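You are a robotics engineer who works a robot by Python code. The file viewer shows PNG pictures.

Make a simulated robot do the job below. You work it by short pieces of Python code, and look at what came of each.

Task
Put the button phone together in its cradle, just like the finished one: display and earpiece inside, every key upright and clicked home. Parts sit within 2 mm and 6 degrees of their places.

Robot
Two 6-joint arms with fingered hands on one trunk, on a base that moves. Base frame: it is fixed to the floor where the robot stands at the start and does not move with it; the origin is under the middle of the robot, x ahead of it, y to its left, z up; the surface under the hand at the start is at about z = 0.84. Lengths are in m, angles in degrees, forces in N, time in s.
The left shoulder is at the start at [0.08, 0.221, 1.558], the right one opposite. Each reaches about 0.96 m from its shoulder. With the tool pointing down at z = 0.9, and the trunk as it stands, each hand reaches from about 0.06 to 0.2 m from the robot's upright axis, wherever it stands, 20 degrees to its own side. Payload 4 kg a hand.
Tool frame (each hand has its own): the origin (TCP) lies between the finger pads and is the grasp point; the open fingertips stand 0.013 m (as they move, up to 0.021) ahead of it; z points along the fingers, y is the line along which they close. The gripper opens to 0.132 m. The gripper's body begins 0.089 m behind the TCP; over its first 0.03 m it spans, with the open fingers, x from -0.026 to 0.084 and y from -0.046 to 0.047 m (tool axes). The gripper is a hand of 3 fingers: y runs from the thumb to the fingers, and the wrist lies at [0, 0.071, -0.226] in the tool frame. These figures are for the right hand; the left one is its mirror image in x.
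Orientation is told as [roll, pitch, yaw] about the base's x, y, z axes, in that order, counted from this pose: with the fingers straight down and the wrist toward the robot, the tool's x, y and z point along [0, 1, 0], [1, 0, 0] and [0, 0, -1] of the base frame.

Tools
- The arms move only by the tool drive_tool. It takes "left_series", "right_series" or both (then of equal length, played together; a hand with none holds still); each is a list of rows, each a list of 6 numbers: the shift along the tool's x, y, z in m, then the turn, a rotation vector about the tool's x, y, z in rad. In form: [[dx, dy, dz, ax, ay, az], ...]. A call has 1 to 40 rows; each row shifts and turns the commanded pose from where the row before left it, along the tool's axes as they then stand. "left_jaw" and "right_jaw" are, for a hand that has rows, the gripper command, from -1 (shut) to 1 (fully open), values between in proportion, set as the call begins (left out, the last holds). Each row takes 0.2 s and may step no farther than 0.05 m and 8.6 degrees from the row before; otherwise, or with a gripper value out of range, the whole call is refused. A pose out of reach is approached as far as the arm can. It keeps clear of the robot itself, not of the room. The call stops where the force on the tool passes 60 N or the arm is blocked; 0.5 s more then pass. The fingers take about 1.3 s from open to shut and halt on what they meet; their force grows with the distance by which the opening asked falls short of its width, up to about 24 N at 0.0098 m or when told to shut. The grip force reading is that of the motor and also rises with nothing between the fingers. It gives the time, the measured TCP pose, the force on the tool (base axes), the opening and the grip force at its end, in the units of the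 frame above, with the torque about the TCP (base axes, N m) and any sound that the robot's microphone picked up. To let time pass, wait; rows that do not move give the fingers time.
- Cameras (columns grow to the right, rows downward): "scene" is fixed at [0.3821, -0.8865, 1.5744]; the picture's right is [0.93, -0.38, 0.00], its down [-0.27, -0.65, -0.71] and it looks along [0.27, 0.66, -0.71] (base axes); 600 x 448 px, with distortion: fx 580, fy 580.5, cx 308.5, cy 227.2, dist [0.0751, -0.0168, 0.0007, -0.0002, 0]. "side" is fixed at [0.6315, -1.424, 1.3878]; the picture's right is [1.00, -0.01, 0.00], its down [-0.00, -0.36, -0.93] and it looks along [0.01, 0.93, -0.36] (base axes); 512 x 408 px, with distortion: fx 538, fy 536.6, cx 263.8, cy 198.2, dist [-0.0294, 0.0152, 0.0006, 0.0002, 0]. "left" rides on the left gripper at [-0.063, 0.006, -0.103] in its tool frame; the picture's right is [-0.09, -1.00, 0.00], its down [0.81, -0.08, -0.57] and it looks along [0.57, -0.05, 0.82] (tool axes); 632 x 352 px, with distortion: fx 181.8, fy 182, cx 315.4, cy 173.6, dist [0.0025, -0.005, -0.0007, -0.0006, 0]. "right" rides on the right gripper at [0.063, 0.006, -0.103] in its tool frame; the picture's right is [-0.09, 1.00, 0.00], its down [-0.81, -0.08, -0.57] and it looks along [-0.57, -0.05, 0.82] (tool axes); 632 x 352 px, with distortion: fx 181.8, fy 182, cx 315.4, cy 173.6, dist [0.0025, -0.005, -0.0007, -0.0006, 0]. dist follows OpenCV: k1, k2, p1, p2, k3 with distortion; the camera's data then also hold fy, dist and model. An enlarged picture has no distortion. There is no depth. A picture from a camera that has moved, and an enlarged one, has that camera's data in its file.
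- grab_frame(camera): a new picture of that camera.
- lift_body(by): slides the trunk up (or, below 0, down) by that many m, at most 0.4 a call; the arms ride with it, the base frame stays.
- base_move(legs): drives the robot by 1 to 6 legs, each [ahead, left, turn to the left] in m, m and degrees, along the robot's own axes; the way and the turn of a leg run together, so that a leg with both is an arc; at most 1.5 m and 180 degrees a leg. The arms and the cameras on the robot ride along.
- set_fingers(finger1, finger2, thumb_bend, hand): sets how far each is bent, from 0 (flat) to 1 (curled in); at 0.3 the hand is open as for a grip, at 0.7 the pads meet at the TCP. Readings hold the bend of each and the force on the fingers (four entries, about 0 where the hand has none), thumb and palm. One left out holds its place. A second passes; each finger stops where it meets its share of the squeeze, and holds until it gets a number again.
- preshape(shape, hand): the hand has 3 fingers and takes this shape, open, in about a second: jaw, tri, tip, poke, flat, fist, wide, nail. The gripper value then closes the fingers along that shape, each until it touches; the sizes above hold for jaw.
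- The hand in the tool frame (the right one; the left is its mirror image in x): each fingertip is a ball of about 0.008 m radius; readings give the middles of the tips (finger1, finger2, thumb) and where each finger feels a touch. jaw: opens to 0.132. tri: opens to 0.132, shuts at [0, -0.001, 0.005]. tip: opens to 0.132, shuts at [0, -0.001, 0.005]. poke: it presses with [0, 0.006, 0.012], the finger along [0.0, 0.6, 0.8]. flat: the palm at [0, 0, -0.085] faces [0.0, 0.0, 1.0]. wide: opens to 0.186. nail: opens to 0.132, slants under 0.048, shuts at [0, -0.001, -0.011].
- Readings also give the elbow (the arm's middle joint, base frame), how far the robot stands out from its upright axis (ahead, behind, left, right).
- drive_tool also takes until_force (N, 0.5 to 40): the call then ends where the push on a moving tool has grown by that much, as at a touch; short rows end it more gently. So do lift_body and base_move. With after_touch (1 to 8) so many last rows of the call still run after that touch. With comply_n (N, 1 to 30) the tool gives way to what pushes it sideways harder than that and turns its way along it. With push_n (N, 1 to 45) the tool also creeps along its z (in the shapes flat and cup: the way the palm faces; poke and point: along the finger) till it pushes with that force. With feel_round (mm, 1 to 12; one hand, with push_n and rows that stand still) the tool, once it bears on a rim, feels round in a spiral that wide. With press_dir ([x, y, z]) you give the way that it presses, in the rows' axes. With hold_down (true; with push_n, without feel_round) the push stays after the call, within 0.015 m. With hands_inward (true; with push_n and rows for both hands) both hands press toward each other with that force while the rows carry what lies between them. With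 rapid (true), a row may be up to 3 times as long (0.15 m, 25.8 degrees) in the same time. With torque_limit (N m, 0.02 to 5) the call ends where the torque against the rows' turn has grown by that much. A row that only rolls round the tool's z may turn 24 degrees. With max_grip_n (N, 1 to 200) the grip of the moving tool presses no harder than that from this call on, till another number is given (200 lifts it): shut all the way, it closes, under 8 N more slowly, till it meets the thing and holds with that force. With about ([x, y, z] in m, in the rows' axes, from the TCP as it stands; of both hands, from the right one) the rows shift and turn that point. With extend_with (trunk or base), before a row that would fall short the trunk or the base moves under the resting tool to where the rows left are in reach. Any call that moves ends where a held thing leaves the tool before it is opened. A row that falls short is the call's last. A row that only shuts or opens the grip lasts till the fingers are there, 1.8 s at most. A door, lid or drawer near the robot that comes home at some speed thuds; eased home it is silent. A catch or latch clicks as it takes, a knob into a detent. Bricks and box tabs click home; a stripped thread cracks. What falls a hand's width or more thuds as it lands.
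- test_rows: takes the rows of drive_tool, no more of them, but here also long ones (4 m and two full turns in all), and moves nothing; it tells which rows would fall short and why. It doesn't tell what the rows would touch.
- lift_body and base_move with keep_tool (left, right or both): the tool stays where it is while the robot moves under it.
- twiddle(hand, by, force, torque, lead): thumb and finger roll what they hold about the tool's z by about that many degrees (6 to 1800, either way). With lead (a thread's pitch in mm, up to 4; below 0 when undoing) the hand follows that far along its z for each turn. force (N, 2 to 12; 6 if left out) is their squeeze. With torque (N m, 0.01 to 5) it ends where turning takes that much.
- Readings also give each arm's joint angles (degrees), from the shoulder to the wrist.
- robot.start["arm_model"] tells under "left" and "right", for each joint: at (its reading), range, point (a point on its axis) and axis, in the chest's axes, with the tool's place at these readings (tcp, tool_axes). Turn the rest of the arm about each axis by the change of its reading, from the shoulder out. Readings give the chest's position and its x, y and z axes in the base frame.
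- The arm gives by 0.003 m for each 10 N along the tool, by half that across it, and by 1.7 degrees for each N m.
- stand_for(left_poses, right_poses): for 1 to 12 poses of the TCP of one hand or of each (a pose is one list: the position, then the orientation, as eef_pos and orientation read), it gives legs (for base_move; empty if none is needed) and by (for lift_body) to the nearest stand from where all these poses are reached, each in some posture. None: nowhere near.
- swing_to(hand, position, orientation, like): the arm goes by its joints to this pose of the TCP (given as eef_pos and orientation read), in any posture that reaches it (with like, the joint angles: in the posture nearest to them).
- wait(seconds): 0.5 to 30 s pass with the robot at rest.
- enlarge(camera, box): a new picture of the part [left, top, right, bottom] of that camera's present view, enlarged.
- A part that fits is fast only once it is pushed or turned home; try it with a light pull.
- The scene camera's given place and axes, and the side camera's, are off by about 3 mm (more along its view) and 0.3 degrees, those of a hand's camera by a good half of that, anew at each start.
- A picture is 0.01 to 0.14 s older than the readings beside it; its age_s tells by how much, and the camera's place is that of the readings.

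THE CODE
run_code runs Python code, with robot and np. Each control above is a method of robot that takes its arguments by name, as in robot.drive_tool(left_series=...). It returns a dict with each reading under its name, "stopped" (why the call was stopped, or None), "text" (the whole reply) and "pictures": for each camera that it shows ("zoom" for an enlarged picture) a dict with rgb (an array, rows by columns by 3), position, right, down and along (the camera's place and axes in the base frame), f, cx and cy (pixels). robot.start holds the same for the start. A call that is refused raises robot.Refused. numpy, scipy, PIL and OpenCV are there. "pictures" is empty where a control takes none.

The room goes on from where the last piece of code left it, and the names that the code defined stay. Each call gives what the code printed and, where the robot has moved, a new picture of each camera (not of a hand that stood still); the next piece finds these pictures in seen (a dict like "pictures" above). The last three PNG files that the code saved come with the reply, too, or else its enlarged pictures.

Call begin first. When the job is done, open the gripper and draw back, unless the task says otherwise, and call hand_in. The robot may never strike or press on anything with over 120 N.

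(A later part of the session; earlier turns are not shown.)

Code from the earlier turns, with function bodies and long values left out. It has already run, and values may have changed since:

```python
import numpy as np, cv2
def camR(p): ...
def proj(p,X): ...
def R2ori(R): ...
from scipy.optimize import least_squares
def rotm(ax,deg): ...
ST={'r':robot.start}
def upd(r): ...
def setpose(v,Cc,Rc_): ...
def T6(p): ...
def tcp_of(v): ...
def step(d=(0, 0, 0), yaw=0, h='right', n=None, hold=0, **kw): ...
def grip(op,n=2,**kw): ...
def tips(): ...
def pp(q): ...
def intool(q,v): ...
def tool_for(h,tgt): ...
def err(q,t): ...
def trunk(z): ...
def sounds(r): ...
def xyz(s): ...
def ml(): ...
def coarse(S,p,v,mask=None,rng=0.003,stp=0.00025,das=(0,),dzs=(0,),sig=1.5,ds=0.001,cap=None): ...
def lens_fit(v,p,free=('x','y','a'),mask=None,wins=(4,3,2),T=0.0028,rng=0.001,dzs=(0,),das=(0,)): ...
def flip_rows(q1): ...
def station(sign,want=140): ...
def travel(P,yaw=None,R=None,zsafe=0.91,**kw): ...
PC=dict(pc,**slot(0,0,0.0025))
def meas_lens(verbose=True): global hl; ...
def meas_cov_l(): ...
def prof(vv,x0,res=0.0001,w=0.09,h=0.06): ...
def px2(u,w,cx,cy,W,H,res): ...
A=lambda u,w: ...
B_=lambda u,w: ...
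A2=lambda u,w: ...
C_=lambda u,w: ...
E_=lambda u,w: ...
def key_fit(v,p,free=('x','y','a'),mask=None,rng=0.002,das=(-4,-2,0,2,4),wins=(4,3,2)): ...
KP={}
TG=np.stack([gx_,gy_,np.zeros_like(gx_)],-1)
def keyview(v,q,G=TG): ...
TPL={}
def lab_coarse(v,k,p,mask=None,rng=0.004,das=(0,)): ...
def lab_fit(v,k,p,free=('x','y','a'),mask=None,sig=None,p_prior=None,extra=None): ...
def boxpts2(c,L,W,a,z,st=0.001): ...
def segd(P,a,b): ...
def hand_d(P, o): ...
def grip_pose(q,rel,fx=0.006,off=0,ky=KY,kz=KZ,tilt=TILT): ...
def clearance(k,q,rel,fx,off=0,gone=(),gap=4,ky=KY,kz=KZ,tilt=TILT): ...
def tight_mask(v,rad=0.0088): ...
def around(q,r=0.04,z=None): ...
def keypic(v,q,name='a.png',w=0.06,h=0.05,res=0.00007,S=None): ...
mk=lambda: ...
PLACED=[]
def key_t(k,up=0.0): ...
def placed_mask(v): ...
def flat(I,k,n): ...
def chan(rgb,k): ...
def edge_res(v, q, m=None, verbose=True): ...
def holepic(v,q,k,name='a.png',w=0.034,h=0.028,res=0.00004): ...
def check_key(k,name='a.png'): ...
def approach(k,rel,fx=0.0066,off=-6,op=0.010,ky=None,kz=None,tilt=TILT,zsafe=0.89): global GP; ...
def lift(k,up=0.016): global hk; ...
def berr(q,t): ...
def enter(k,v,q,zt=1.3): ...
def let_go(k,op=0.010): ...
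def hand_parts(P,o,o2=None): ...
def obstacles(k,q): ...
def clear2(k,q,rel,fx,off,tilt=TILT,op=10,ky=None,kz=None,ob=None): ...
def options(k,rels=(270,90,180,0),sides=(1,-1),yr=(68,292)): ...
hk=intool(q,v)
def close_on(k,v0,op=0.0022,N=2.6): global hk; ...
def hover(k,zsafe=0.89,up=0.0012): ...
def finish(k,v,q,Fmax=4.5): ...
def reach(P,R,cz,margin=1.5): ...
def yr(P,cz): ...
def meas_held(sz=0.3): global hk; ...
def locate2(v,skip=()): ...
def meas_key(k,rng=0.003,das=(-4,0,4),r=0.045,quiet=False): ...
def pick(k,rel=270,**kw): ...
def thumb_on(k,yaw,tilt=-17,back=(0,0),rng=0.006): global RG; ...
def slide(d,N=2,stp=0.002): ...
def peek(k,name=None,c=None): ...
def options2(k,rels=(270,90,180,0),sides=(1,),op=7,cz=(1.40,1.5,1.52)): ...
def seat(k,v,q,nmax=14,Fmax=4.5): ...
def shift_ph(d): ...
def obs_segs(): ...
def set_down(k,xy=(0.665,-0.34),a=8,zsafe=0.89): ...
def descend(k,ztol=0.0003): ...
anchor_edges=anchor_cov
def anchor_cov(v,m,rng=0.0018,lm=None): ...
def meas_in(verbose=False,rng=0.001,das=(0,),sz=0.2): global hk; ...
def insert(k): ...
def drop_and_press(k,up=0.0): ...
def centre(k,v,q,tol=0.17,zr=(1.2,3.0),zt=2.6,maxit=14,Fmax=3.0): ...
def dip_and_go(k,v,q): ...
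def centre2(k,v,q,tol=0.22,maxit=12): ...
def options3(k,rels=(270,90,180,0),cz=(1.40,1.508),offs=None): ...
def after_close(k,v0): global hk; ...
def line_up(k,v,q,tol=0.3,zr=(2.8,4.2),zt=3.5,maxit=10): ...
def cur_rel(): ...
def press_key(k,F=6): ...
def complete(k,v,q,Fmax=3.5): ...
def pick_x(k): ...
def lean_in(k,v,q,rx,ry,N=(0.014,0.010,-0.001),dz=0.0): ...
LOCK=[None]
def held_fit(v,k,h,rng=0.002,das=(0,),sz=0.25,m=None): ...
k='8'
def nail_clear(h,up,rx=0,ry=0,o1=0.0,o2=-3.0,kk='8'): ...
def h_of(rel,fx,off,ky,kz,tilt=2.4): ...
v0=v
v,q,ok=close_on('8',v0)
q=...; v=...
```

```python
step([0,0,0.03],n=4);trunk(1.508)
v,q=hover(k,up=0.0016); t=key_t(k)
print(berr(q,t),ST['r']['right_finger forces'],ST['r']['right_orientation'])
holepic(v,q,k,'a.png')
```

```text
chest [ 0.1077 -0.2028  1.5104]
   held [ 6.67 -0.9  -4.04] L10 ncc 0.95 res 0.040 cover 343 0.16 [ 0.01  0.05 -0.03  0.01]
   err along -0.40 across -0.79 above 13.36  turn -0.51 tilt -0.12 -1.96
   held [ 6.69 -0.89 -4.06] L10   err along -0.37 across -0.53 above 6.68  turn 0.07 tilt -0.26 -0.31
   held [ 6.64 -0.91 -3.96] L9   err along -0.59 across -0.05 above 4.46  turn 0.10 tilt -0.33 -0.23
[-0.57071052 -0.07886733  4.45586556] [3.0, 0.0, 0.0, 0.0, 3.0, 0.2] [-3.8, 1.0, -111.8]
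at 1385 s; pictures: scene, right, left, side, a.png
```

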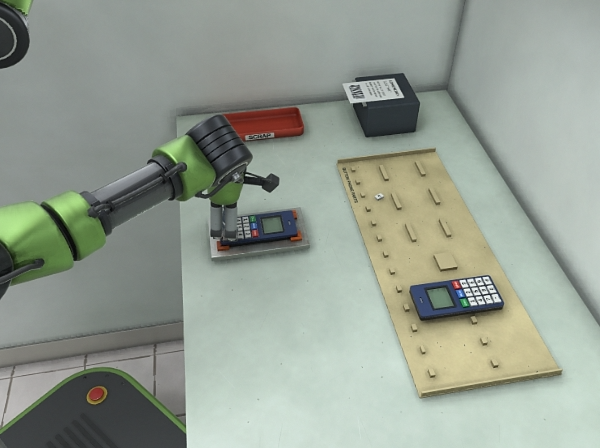

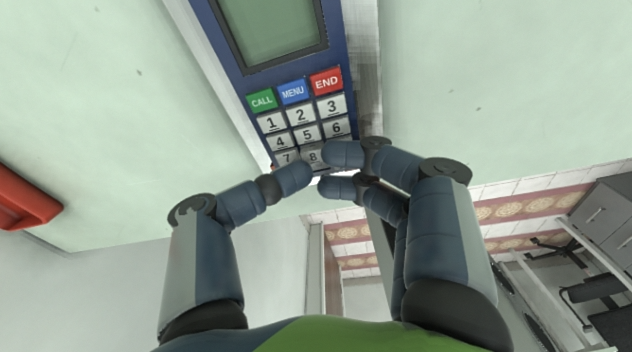

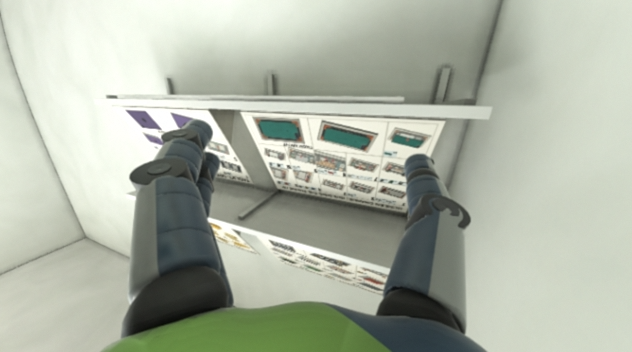

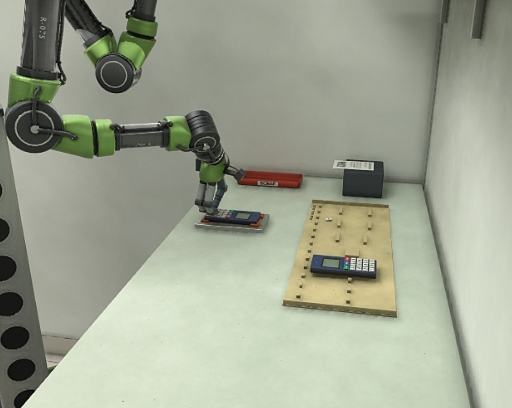

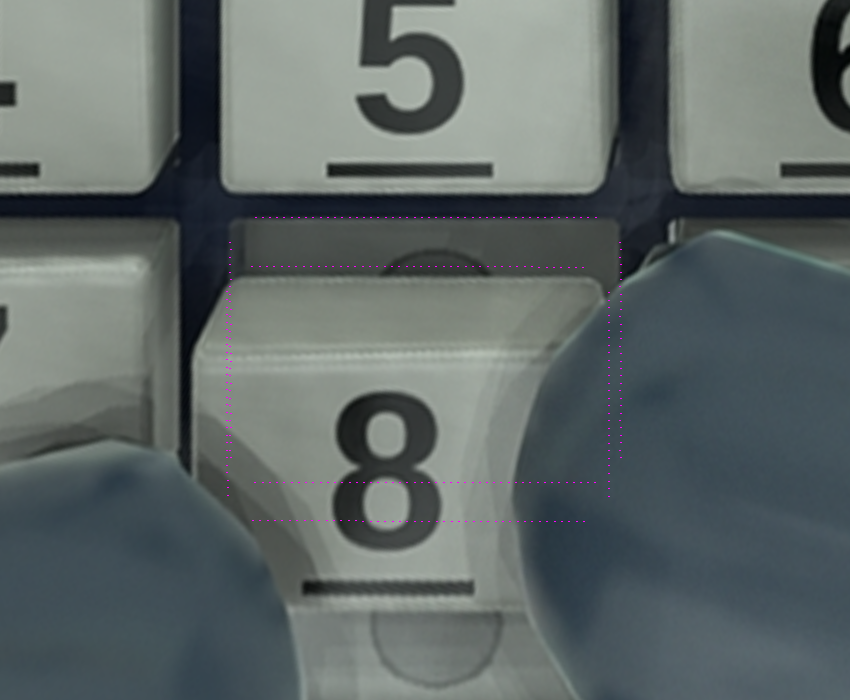

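```python
v,q,ok=line_up(k,v,q,zr=(3.0,4.3),zt=3.7);print(ok,berr(q,t))
holepic(v,q,k,'a.png')
if ok:
    v,q=enter(k,v,q,zt=1.8);print(berr(q,t),ST['r'].get('right_touch'))
    holepic(v,q,k,'b.png')
```

```text
held [ 6.65 -0.91 -3.98] L9   err along -0.52 across 0.32 above 4.00  turn 0.07 tilt -0.28 -0.26
   held [ 6.6  -0.9  -3.97] L9   err along 0.37 across 0.06 above 2.92  turn 0.07 tilt -0.31 -0.13
   held [ 6.62 -0.91 -4.01] L9   err along 0.32 across -0.04 above 2.92  turn 0.04 tilt -0.30 -0.16
   held [ 6.62 -0.91 -3.99] L9   err along 0.10 across -0.15 above 3.54  turn 0.05 tilt -0.35 -0.16
True [ 0.11326347 -0.18557816  3.5382306 ]
   held [ 6.61 -0.86 -3.99] L9   err along 0.03 across 0.26 above 2.86  turn -0.00 tilt -0.13 0.02
    [0.3, -0.1, 2.2] [3.9, 0.1, 0.1, 0.0, 3.1, 0.0] []
[0.0314564  0.24255422 2.85809766] [[0.0077, 0.008, -0.0017], None, [0.005, -0.0082, -0.0021]]
at 1388 s; pictures: scene, side, a.png, b.png
```

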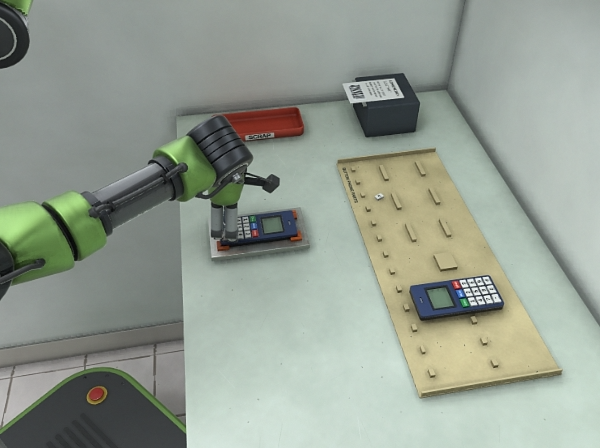

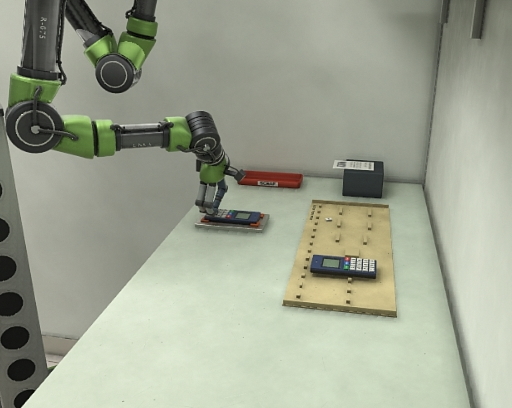

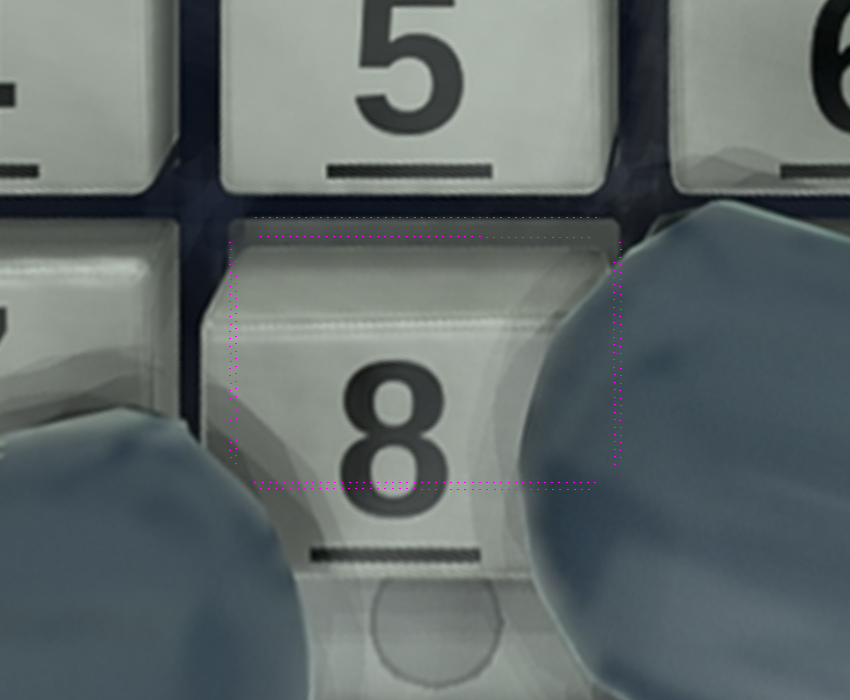

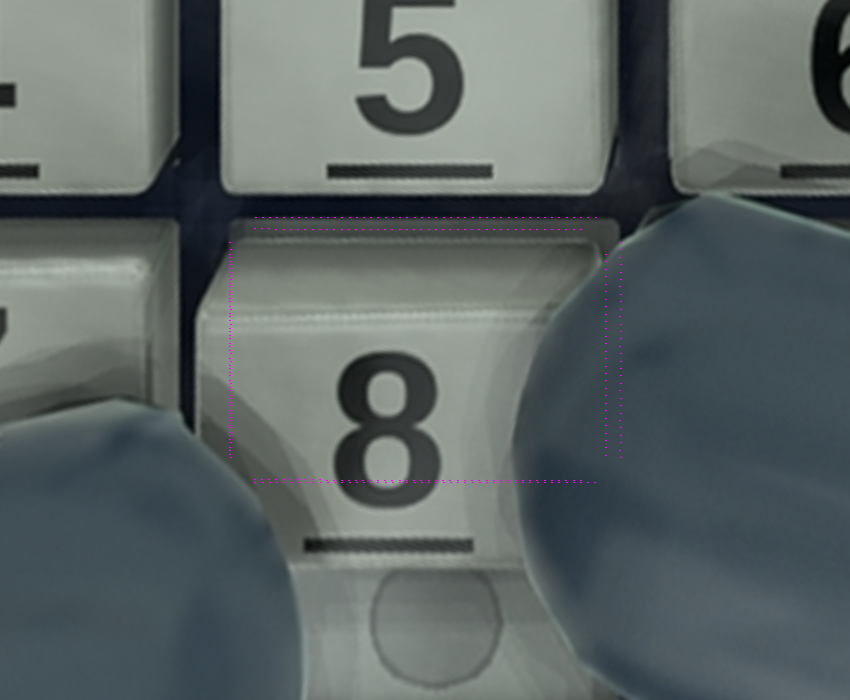

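```python
v,q=lean_in(k,v,q,-2.2,0.0);print(berr(q,t),ST['r']['right_finger forces'],ST['r']['right_force'],ST['r'].get('right_touch'))
v,q,ok=centre2(k,v,q,maxit=6);print(ok,berr(q,t),ST['r']['right_finger forces'],ST['r']['right_force'],ST['r'].get('right_touch'))
holepic(v,q,k,'a.png')
```

```text
aim above 2.42
   held [ 6.64 -0.81 -4.01] L0   err along -0.97 across 0.37 above 2.43  turn -0.13 tilt -2.90 -3.17
[-0.66706438  0.08919491  2.44488368] [4.0, 0.1, 0.0, 0.0, 3.2, 0.0] [0.2, -0.7, 1.1] [[0.0094, 0.0076, -0.0019], None, [0.0039, -0.0084, -0.0016]]
     bottom [-0.67  0.09  2.44] 4.0 0.1 3.2
   held [ 6.62 -0.84 -4.02] L2   err along -0.05 across 0.40 above 2.26  turn -0.08 tilt -2.98 -2.44
     bottom [0.18 0.11 2.27] 4.2 0.0 3.3
True [0.18005795 0.1106351  2.27479752] [4.2, 0.0, 0.1, 0.1, 3.3, 0.0] [-0.8, -1.0, 0.7] [[0.0086, 0.0065, -0.0024], None, [0.0038, -0.0079, -0.0025]]
at 1390 s; pictures: scene, side, a.png
```

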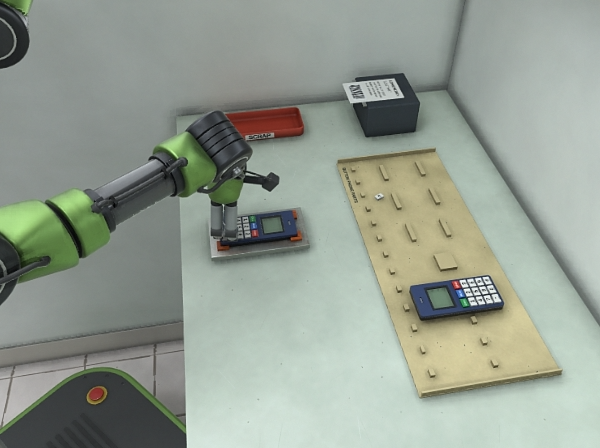

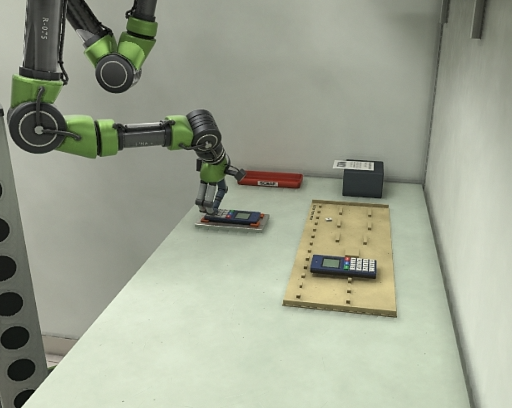

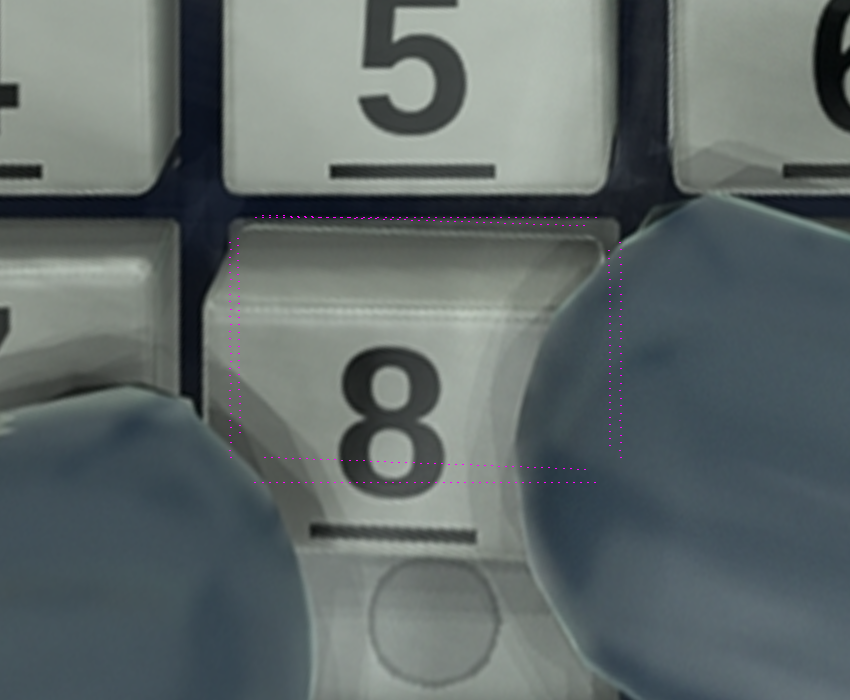

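```python
for i in range(2):
    v,q=meas_in(True,sz=0.1);err(q,t);print(berr(q,t).round(2),R2ori(tcp_of(v)[1]).round(2),ST['r']['right_orientation'])
print(hk[1].round(3))
```

```text
held [ 6.64 -0.84 -4.05] L2 ncc 0.97 res 0.043 cover 345 0.2 [ 0.84 -0.13 -0.07  0.  ]
   err along -0.04 across 0.39 above 2.29  turn -0.11 tilt -2.92 -2.47
[0.2  0.11 2.3 ] [  -3.49   -0.87 -112.  ] [-3.5, -0.9, -111.9]
   held [ 6.66 -0.84 -4.09] L0 ncc 0.97 res 0.043 cover 318 0.15 None
   err along -1.20 across 0.36 above 2.40  turn -0.16 tilt -2.89 -2.50
[-0.96  0.08  2.41] [  -3.49   -0.87 -112.01] [-3.5, -0.9, -111.9]
[[ 0.979 -0.17  -0.112]
 [-0.174 -0.984 -0.027]
 [-0.106  0.046 -0.993]]
at 1390 s; pictures: 6246_zoom.png, 6247_zoom.png, 6248_zoom.png
```

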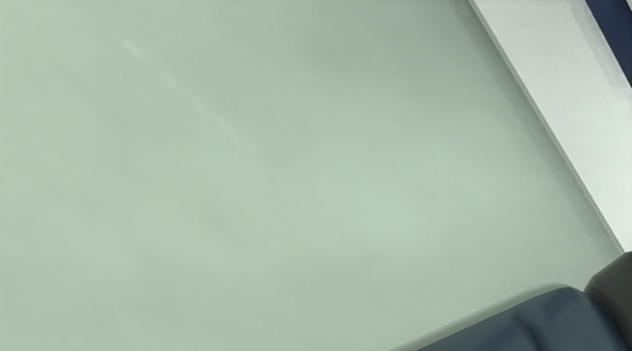

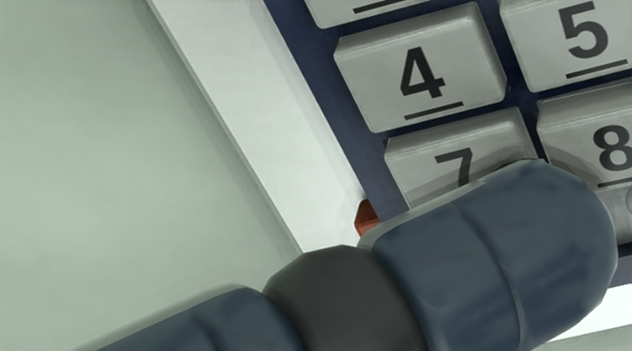

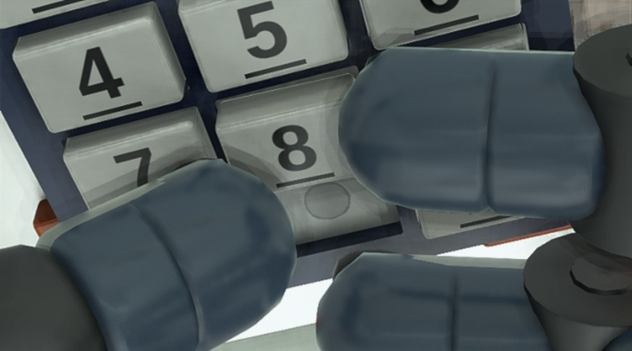

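```python
_ac0=anchor_cov
def anchor_cov(v,m,rng=0.0018,lm=None):
    import io,contextlib
    with contextlib.redirect_stdout(io.StringIO()): a=anchor_edges(v,m,rng)
    lm=tight_mask(v)|(v['hm'] if 'hm' in v else 0) if lm is None else lm;H,W=lm.shape;tot=np.zeros(4)
    for it in range(3):
        U=[];X=[];D=[]
        for j in PLACED:
            t=key_t(j);u=np.round(proj(v,TG[TPL[j][1]][::40]@T6(t)[0].T+xyz(t))).astype(int)
            if (u<3).any() or (u>=[W-3,H-3]).any() or (lm[u[:,1],u[:,0]]>0).mean()>0.3: continue
            w=lab_coarse(v,j,t,lm,0.002,(0,))[0] if it==0 else t
            w=lab_fit(v,j,w,('x','y'),mask=lm)
            if w['med']<0.1 and np.linalg.norm(xyz(w)-xyz(t))<0.0022: U.append(proj(v,xyz(w)[None])[0]);X.append(xyz(t));D.append((xyz(w)-xyz(t))[:2]*1000)
        a['labs']=len(U)
        if not U: break
        U=np.array(U);X=np.array(X);D=np.array(D);C0_,R0c=v['position'].copy(),camR(v).T;c=xyz(PC);far=np.linalg.norm(np.median(D,0))>0.35
        def f(x):
            Rz=rotm([0,0,1],x[3]);setpose(v,c+Rz@(C0_-c)+x[:3]*1e-3,Rz@R0c)
            return np.r_[(proj(v,X)-U).ravel()/0.4,x/([2,2,1.0,0.2] if far else [0.2,0.2,0.25,0.08])]
        x=least_squares(f,np.zeros(4),loss='soft_l1').x;f(x);tot+=x;a['fix']=tot.round(2);a['rms']=float(np.sqrt(((proj(v,X)-U)**2).mean()))
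        if not far: break
    if (a['med']>0.35 or a['n']<120) and a['labs']<2: print('   !! doubtful cover fit',a['n'],round(a['med'],2),a['labs'])
    return a
for i in range(3):
    v,q=meas_in(True,sz=0.1);err(q,t);print(berr(q,t).round(2))
holepic(v,q,k,'a.png')
```

```text
held [ 6.67 -0.84 -4.11] L9 ncc 0.97 res 0.043 cover 318 0.15 [ 1.23 -0.23  0.04  0.01]
   err along 0.06 across 0.38 above 2.45  turn -0.12 tilt -2.92 -2.52
[0.3  0.1  2.46]
   held [ 6.68 -0.84 -4.13] L9 ncc 0.97 res 0.042 cover 317 0.16 [ 1.23 -0.23  0.04  0.01]
   err along 0.08 across 0.37 above 2.47  turn -0.13 tilt -2.92 -2.54
[0.32 0.09 2.48]
   held [ 6.7  -0.83 -4.16] L9 ncc 0.97 res 0.042 cover 317 0.15 [ 1.23 -0.23  0.04  0.01]
   err along 0.09 across 0.37 above 2.50  turn -0.14 tilt -2.91 -2.56
[0.34 0.09 2.51]
at 1390 s; pictures: a.png
```

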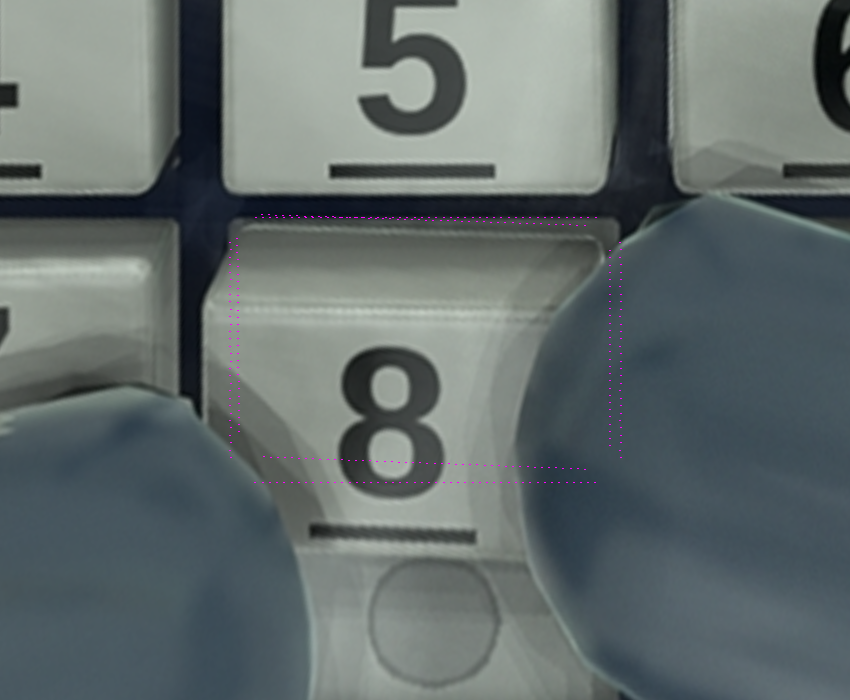

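```python
v,q,done=drop_and_press(k);print(done,PLACED)
```

```text
[]
check 8 ncc 0.99 seen 1.00
   err along -0.13 across 0.05 above 0.00  turn -0.01 tilt 0.00 0.00
   err along 0.02 across 0.01 above 0.27  turn -0.04 tilt 0.11 -0.04
   servo 0 [ -0.49   0.44 -16.87] [ 0.17 -0.1   0.3 ]
   servo 1 [ 0.76 -0.24  0.35] [-0.32  0.02 -0.22]
   servo 2 [-0.24  0.23  0.41] [ 0.4   0.21 -0.24]
   servo 3 [-0.33 -0.52 -0.55] [-0.26 -0.07  0.25]
   servo 4 [-0.14 -0.14 -0.02] [-0.29 -0.09  0.29]
[(891.0, 0.4, ''), (889.4, -0.1, ''), (888.7, -0.2, ''), (887.6, -0.2, ''), (887.1, 0.4, ''), (886.3, -0.1, ''), (886.3, 0.3, ''), (886.2, 0.9, ''), (886.5, 4.6, ['heard: snap']), (886.8, 5.3, '')] [None, None, [-0.0011, -0.0321, 0.0138]]
check 8 ncc 0.99 seen 1.00
   err along 0.00 across -0.00 above 0.00  turn 0.05 tilt 0.00 0.00
   err along 0.00 across -0.00 above -0.00  turn 0.02 tilt 0.09 -0.06
True ['9', '#', '6', '*', '7', '4', 'CALL', '3', '1', '5', 'MENU', 'END', '2', '8']
at 1416 s; pictures: scene, right, side, b.png, a.png
```

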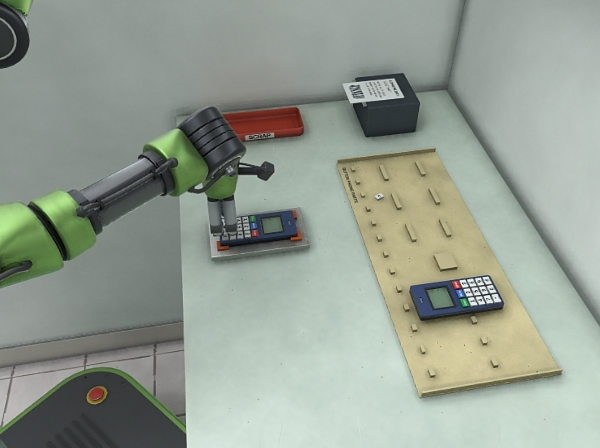

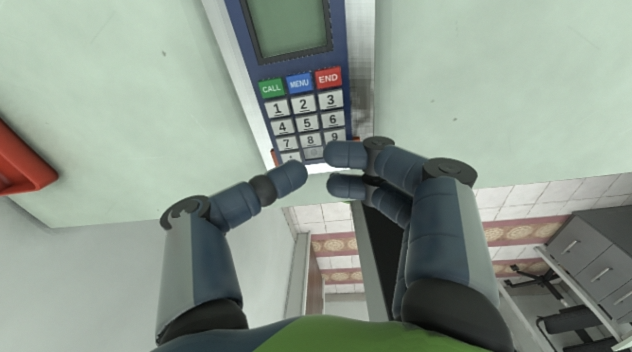

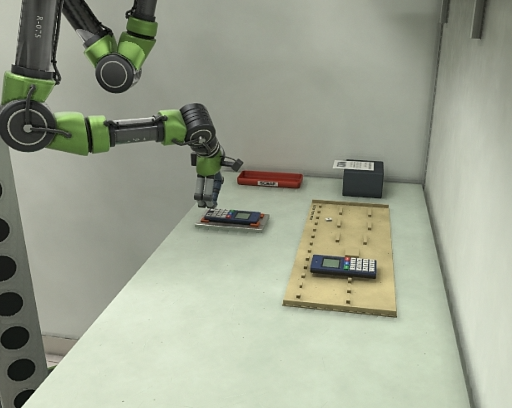

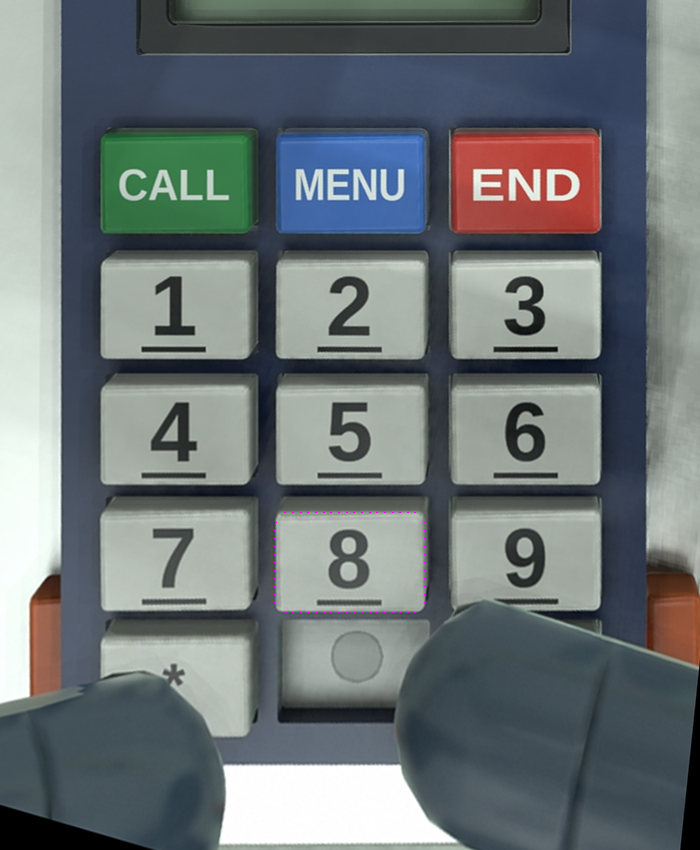

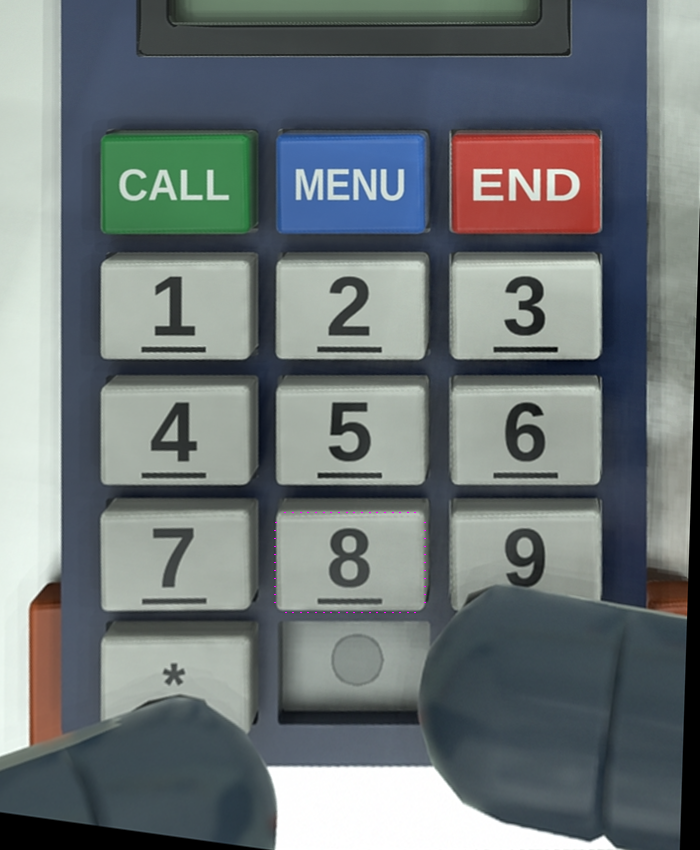

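```python
k='0';LOCK[0]=None
options3('0',rels=(180,),cz=(1.508,))
v=approach('0',180,fx=0.007,off=-13,op=0.0055,ky=-0.0014,kz=-0.0036,tilt=2.4,zsafe=0.895)
print(clear2('0',KP['0'],180,0.007,-13,2.4,op=10.5,ky=-0.0014,kz=-0.0036))
keypic(v,v['q'],'a.png',res=0.0001);print(ST['r']['right_orientation'])
```

```text
0
   rel 180 yaw 267 fx 0.0077 off -15 [(2.5, 'rail1', 'f1'), (2.6, 'post2', 'f2')] [1.508]
   rel 180 yaw 262 fx 0.0055 off -20 [(1.8, 'post2', 'f2'), (3.8, 'rail1', 'f1')] [1.508]
   key 0 ncc 1.00 seen 0.80 res 0.015 xy 806.48 -188.69 a 102.4 in tool [ 6.19  1.84 20.84] map 13 label dz -0.20
[(0.3, 'rail1', 'f1'), (3.4, 'post2', 'f2')]
[-0.3, 2.6, -90.6]
at 1421 s; pictures: scene, right, side, a.png
```

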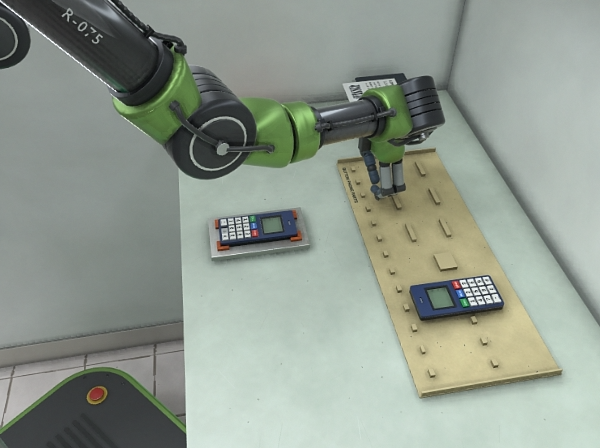

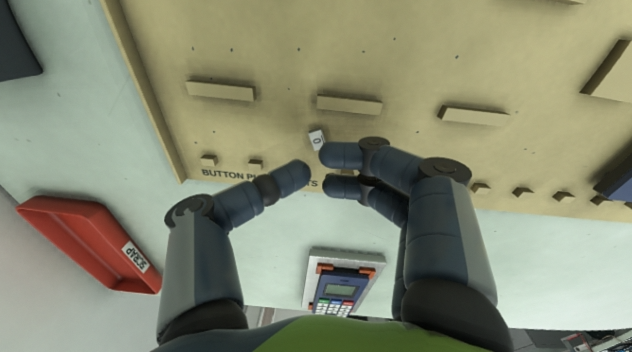

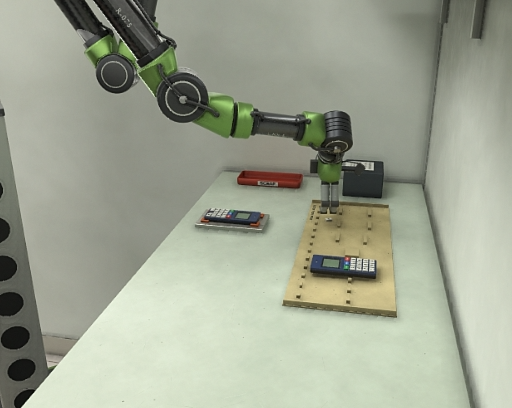

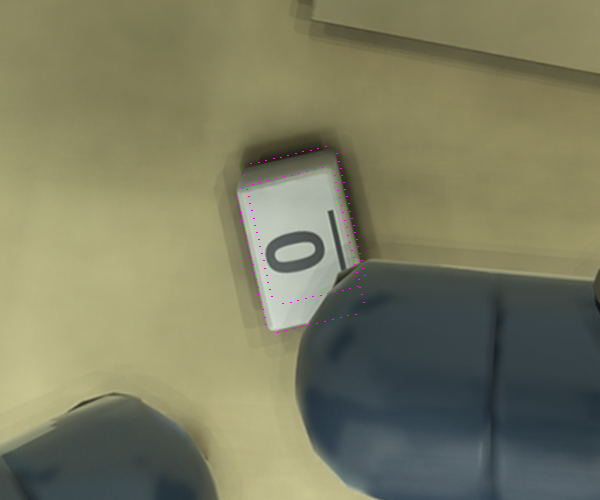

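```python
for fx,off in ((0.007,-16),(0.0066,-17),(0.007,-17),(0.0074,-15.5)): print(fx,off,clear2('0',KP['0'],180,fx,off,2.4,op=10.5,ky=-0.0014,kz=-0.0036))
v=approach('0',180,fx=0.007,off=-16.5,op=0.0055,ky=-0.0014,kz=-0.0036,tilt=2.4)
v=descend('0');v0=v
keypic(v,v['q'],'a.png',res=0.0001)
print(intool(v['q'],v)[0]*1000, ST['r']['right_finger forces'],ST['r']['right_orientation'])
```

```text
0.007 -16 [(2.4, 'rail1', 'f1'), (2.7, 'post2', 'f2')]
0.0066 -17 [(2.7, 'rail1', 'f1'), (2.8, 'post2', 'f2')]
0.007 -17 [(2.5, 'post2', 'f2'), (3.1, 'rail1', 'f1')]
0.0074 -15.5 [(2.4, 'rail1', 'f1'), (2.5, 'post2', 'f2')]
   key 0 ncc 1.00 seen 0.99 res 0.020 xy 806.48 -188.7 a 102.4 in tool [ 8.57  0.09 20.8 ] map 17 label dz 0.02
   [map 16 dz 0.01]   servo 0 [  1.63  -0.42 -19.9 ] [-0.27  0.27 -0.41]
   [map 45 dz -0.40]   servo 1 [-0.56 -0.44 -1.15] [0.37 0.03 0.24]
   [map 48 dz -0.34]   servo 0 [-0.56 -0.44 -5.65] [0.37 0.03 0.23]
   [map 42 dz -0.07]   servo 1 [ 0.48 -0.13  0.27] [-0.16  0.15  0.25]
   forces [0.0, 0.0, 0.1, 0.1, 0.0, 0.1] None
[ 7.5201978  -1.37324656 -3.85063801] [0.0, 0.0, 0.1, 0.1, 0.0, 0.1] [0.1, 2.6, -94.4]
at 1425 s; pictures: scene, right, side, a.png
```

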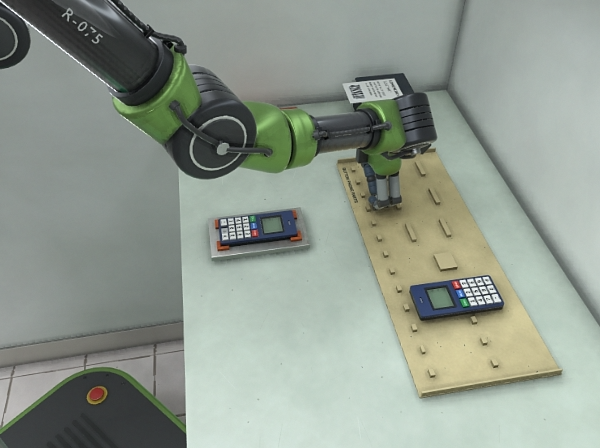

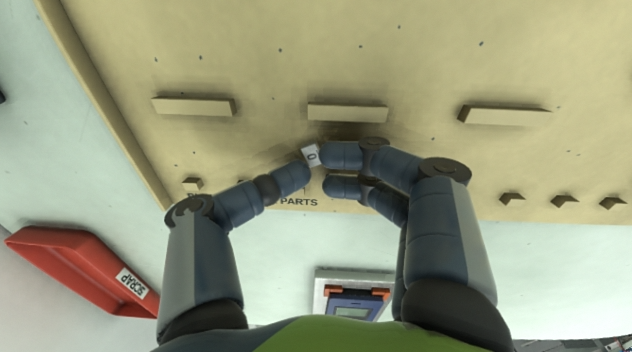

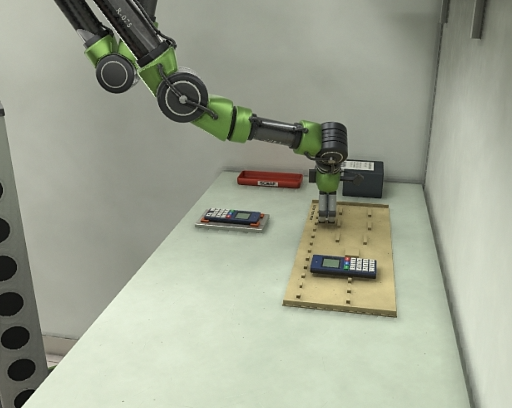

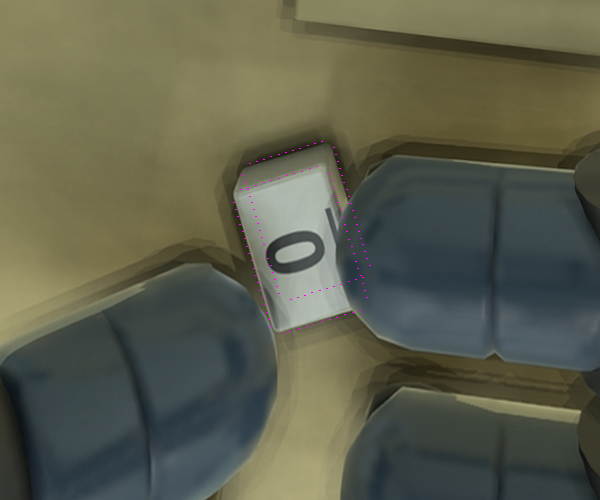

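```python
r=grip(0.0,n=4,max_grip_n=2.6);ff=r['right_finger forces'];print('closed',ff,r.get('right_touch'),r['right_mean force'],tips()[:,1:].round(4).tolist(),sounds(r))
v,q=after_close(k,v0)
if ff[4]>1 and ff[0]>1 and q['med']<0.2:
    v,q=lift(k)
keypic(v,q,'a.png',res=0.0001);print(q)
```

```text
closed [3.1, 0.0, 0.0, 0.0, 3.3, 0.0] [[0.0068, 0.0043, -0.0029], None, [0.0043, -0.0058, -0.0024]] [-0.21, 0.11, 0.38] [[0.0089, -0.0107], [0.0062, -0.0116], [-0.009, -0.0122]] []
   ncc 0.92 x=806.08 y=-188.39 z=849.00 a=104.19 rx=-0.95 ry=0.40 n=0.60 med=0.07 [ 7.08 -1.63 -3.64] label depth bias 0.38
lifted 0.0 [3.0, 0.0, 0.0, 0.0, 3.1, 0.0] [[0.0069, 0.0043, -0.0027], None, [0.0052, -0.0062, -0.0019]] []
   in hand [ 6.95 -1.58 -3.48] x=805.14 y=-188.02 z=864.96 a=103.71 rx=-1.81 ry=-1.00 n=0.59 med=0.09
{'x': np.float64(0.8051375686290145), 'y': np.float64(-0.18801596106521856), 'z': np.float64(0.864957903627987), 'a': np.float64(103.71298100682519), 'rx': np.float64(-1.805745194508228), 'ry': np.float64(-1.0015776253693431), 'n': np.float64(0.5917351257157082), 'med': 0.09476741699126408, 'ncc': np.float64(0.8851443590429084), 'zl': np.float64(-1.4438328742070183)}
at 1428 s; pictures: scene, right, side, a.png
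```

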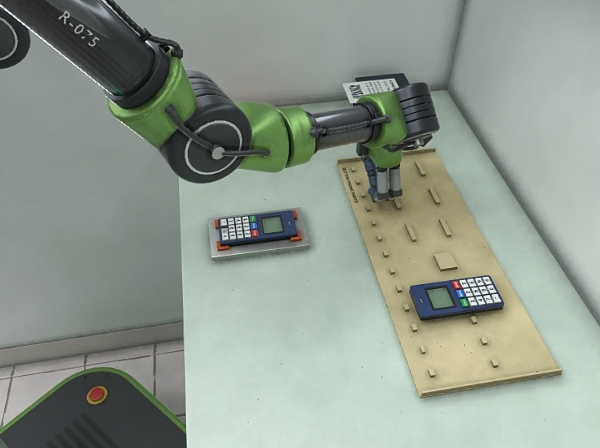

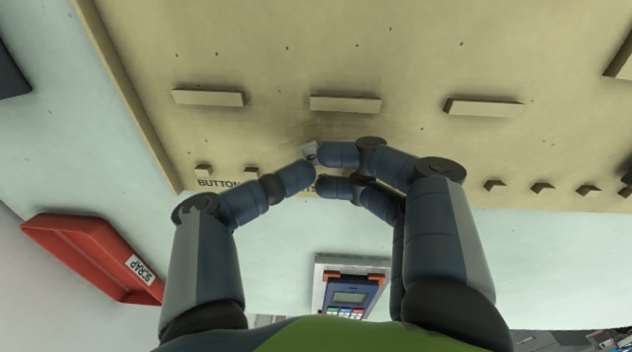

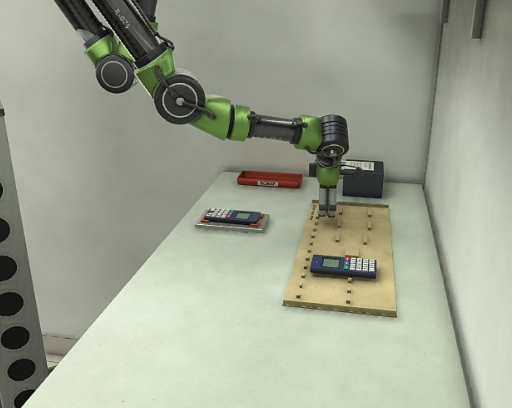

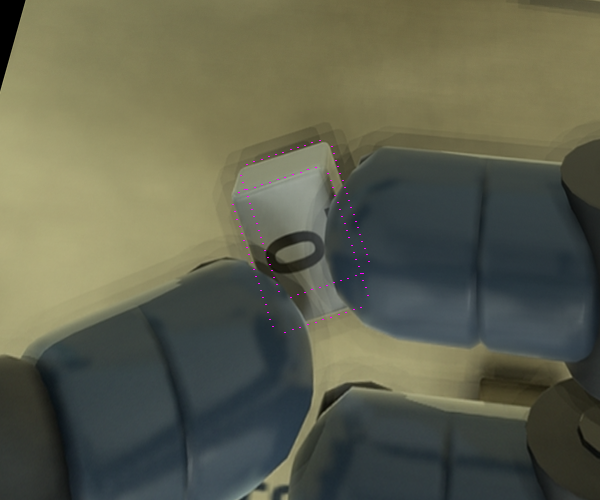

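```python
LOCK[0]=-0.0036
step([0,0,0.02],n=3)
v,q=meas_held(0.1);print(pp(q),(hk[0]*1000).round(2))
t=key_t(k);P,R=tool_for(hk,key_t(k,0.025));print(R2ori(R),yr(P,1.508))
travel(P,R=R,zsafe=0.90);upd(robot.wait(seconds=0.6))
v,q=meas_in(True,0.002,(-3,0,3),sz=0.4);err(q,t);print(ST['r']['right_finger forces'])
keypic(v,q,'a.png',res=0.0001)
```

```text
x=806.46 y=-188.38 z=884.72 a=90.10 rx=-0.75 ry=-19.26 n=0.60 med=0.14 [ 7.01 -1.51 -3.6 ]
[  0.64075071 -16.71434717 164.13607649] [[114, 210], [228, 324]]
   held [ 7.14 -2.07 -3.77] L9 ncc 0.89 res 0.040 cover 476 0.22 [0.05 0.04 0.06 0.05]
   err along -0.35 across -0.18 above 25.57  turn 9.44 tilt -1.46 24.33
[2.3, 0.1, 0.1, 0.0, 2.4, 0.0]
at 1444 s; pictures: scene, right, side, a.png
```

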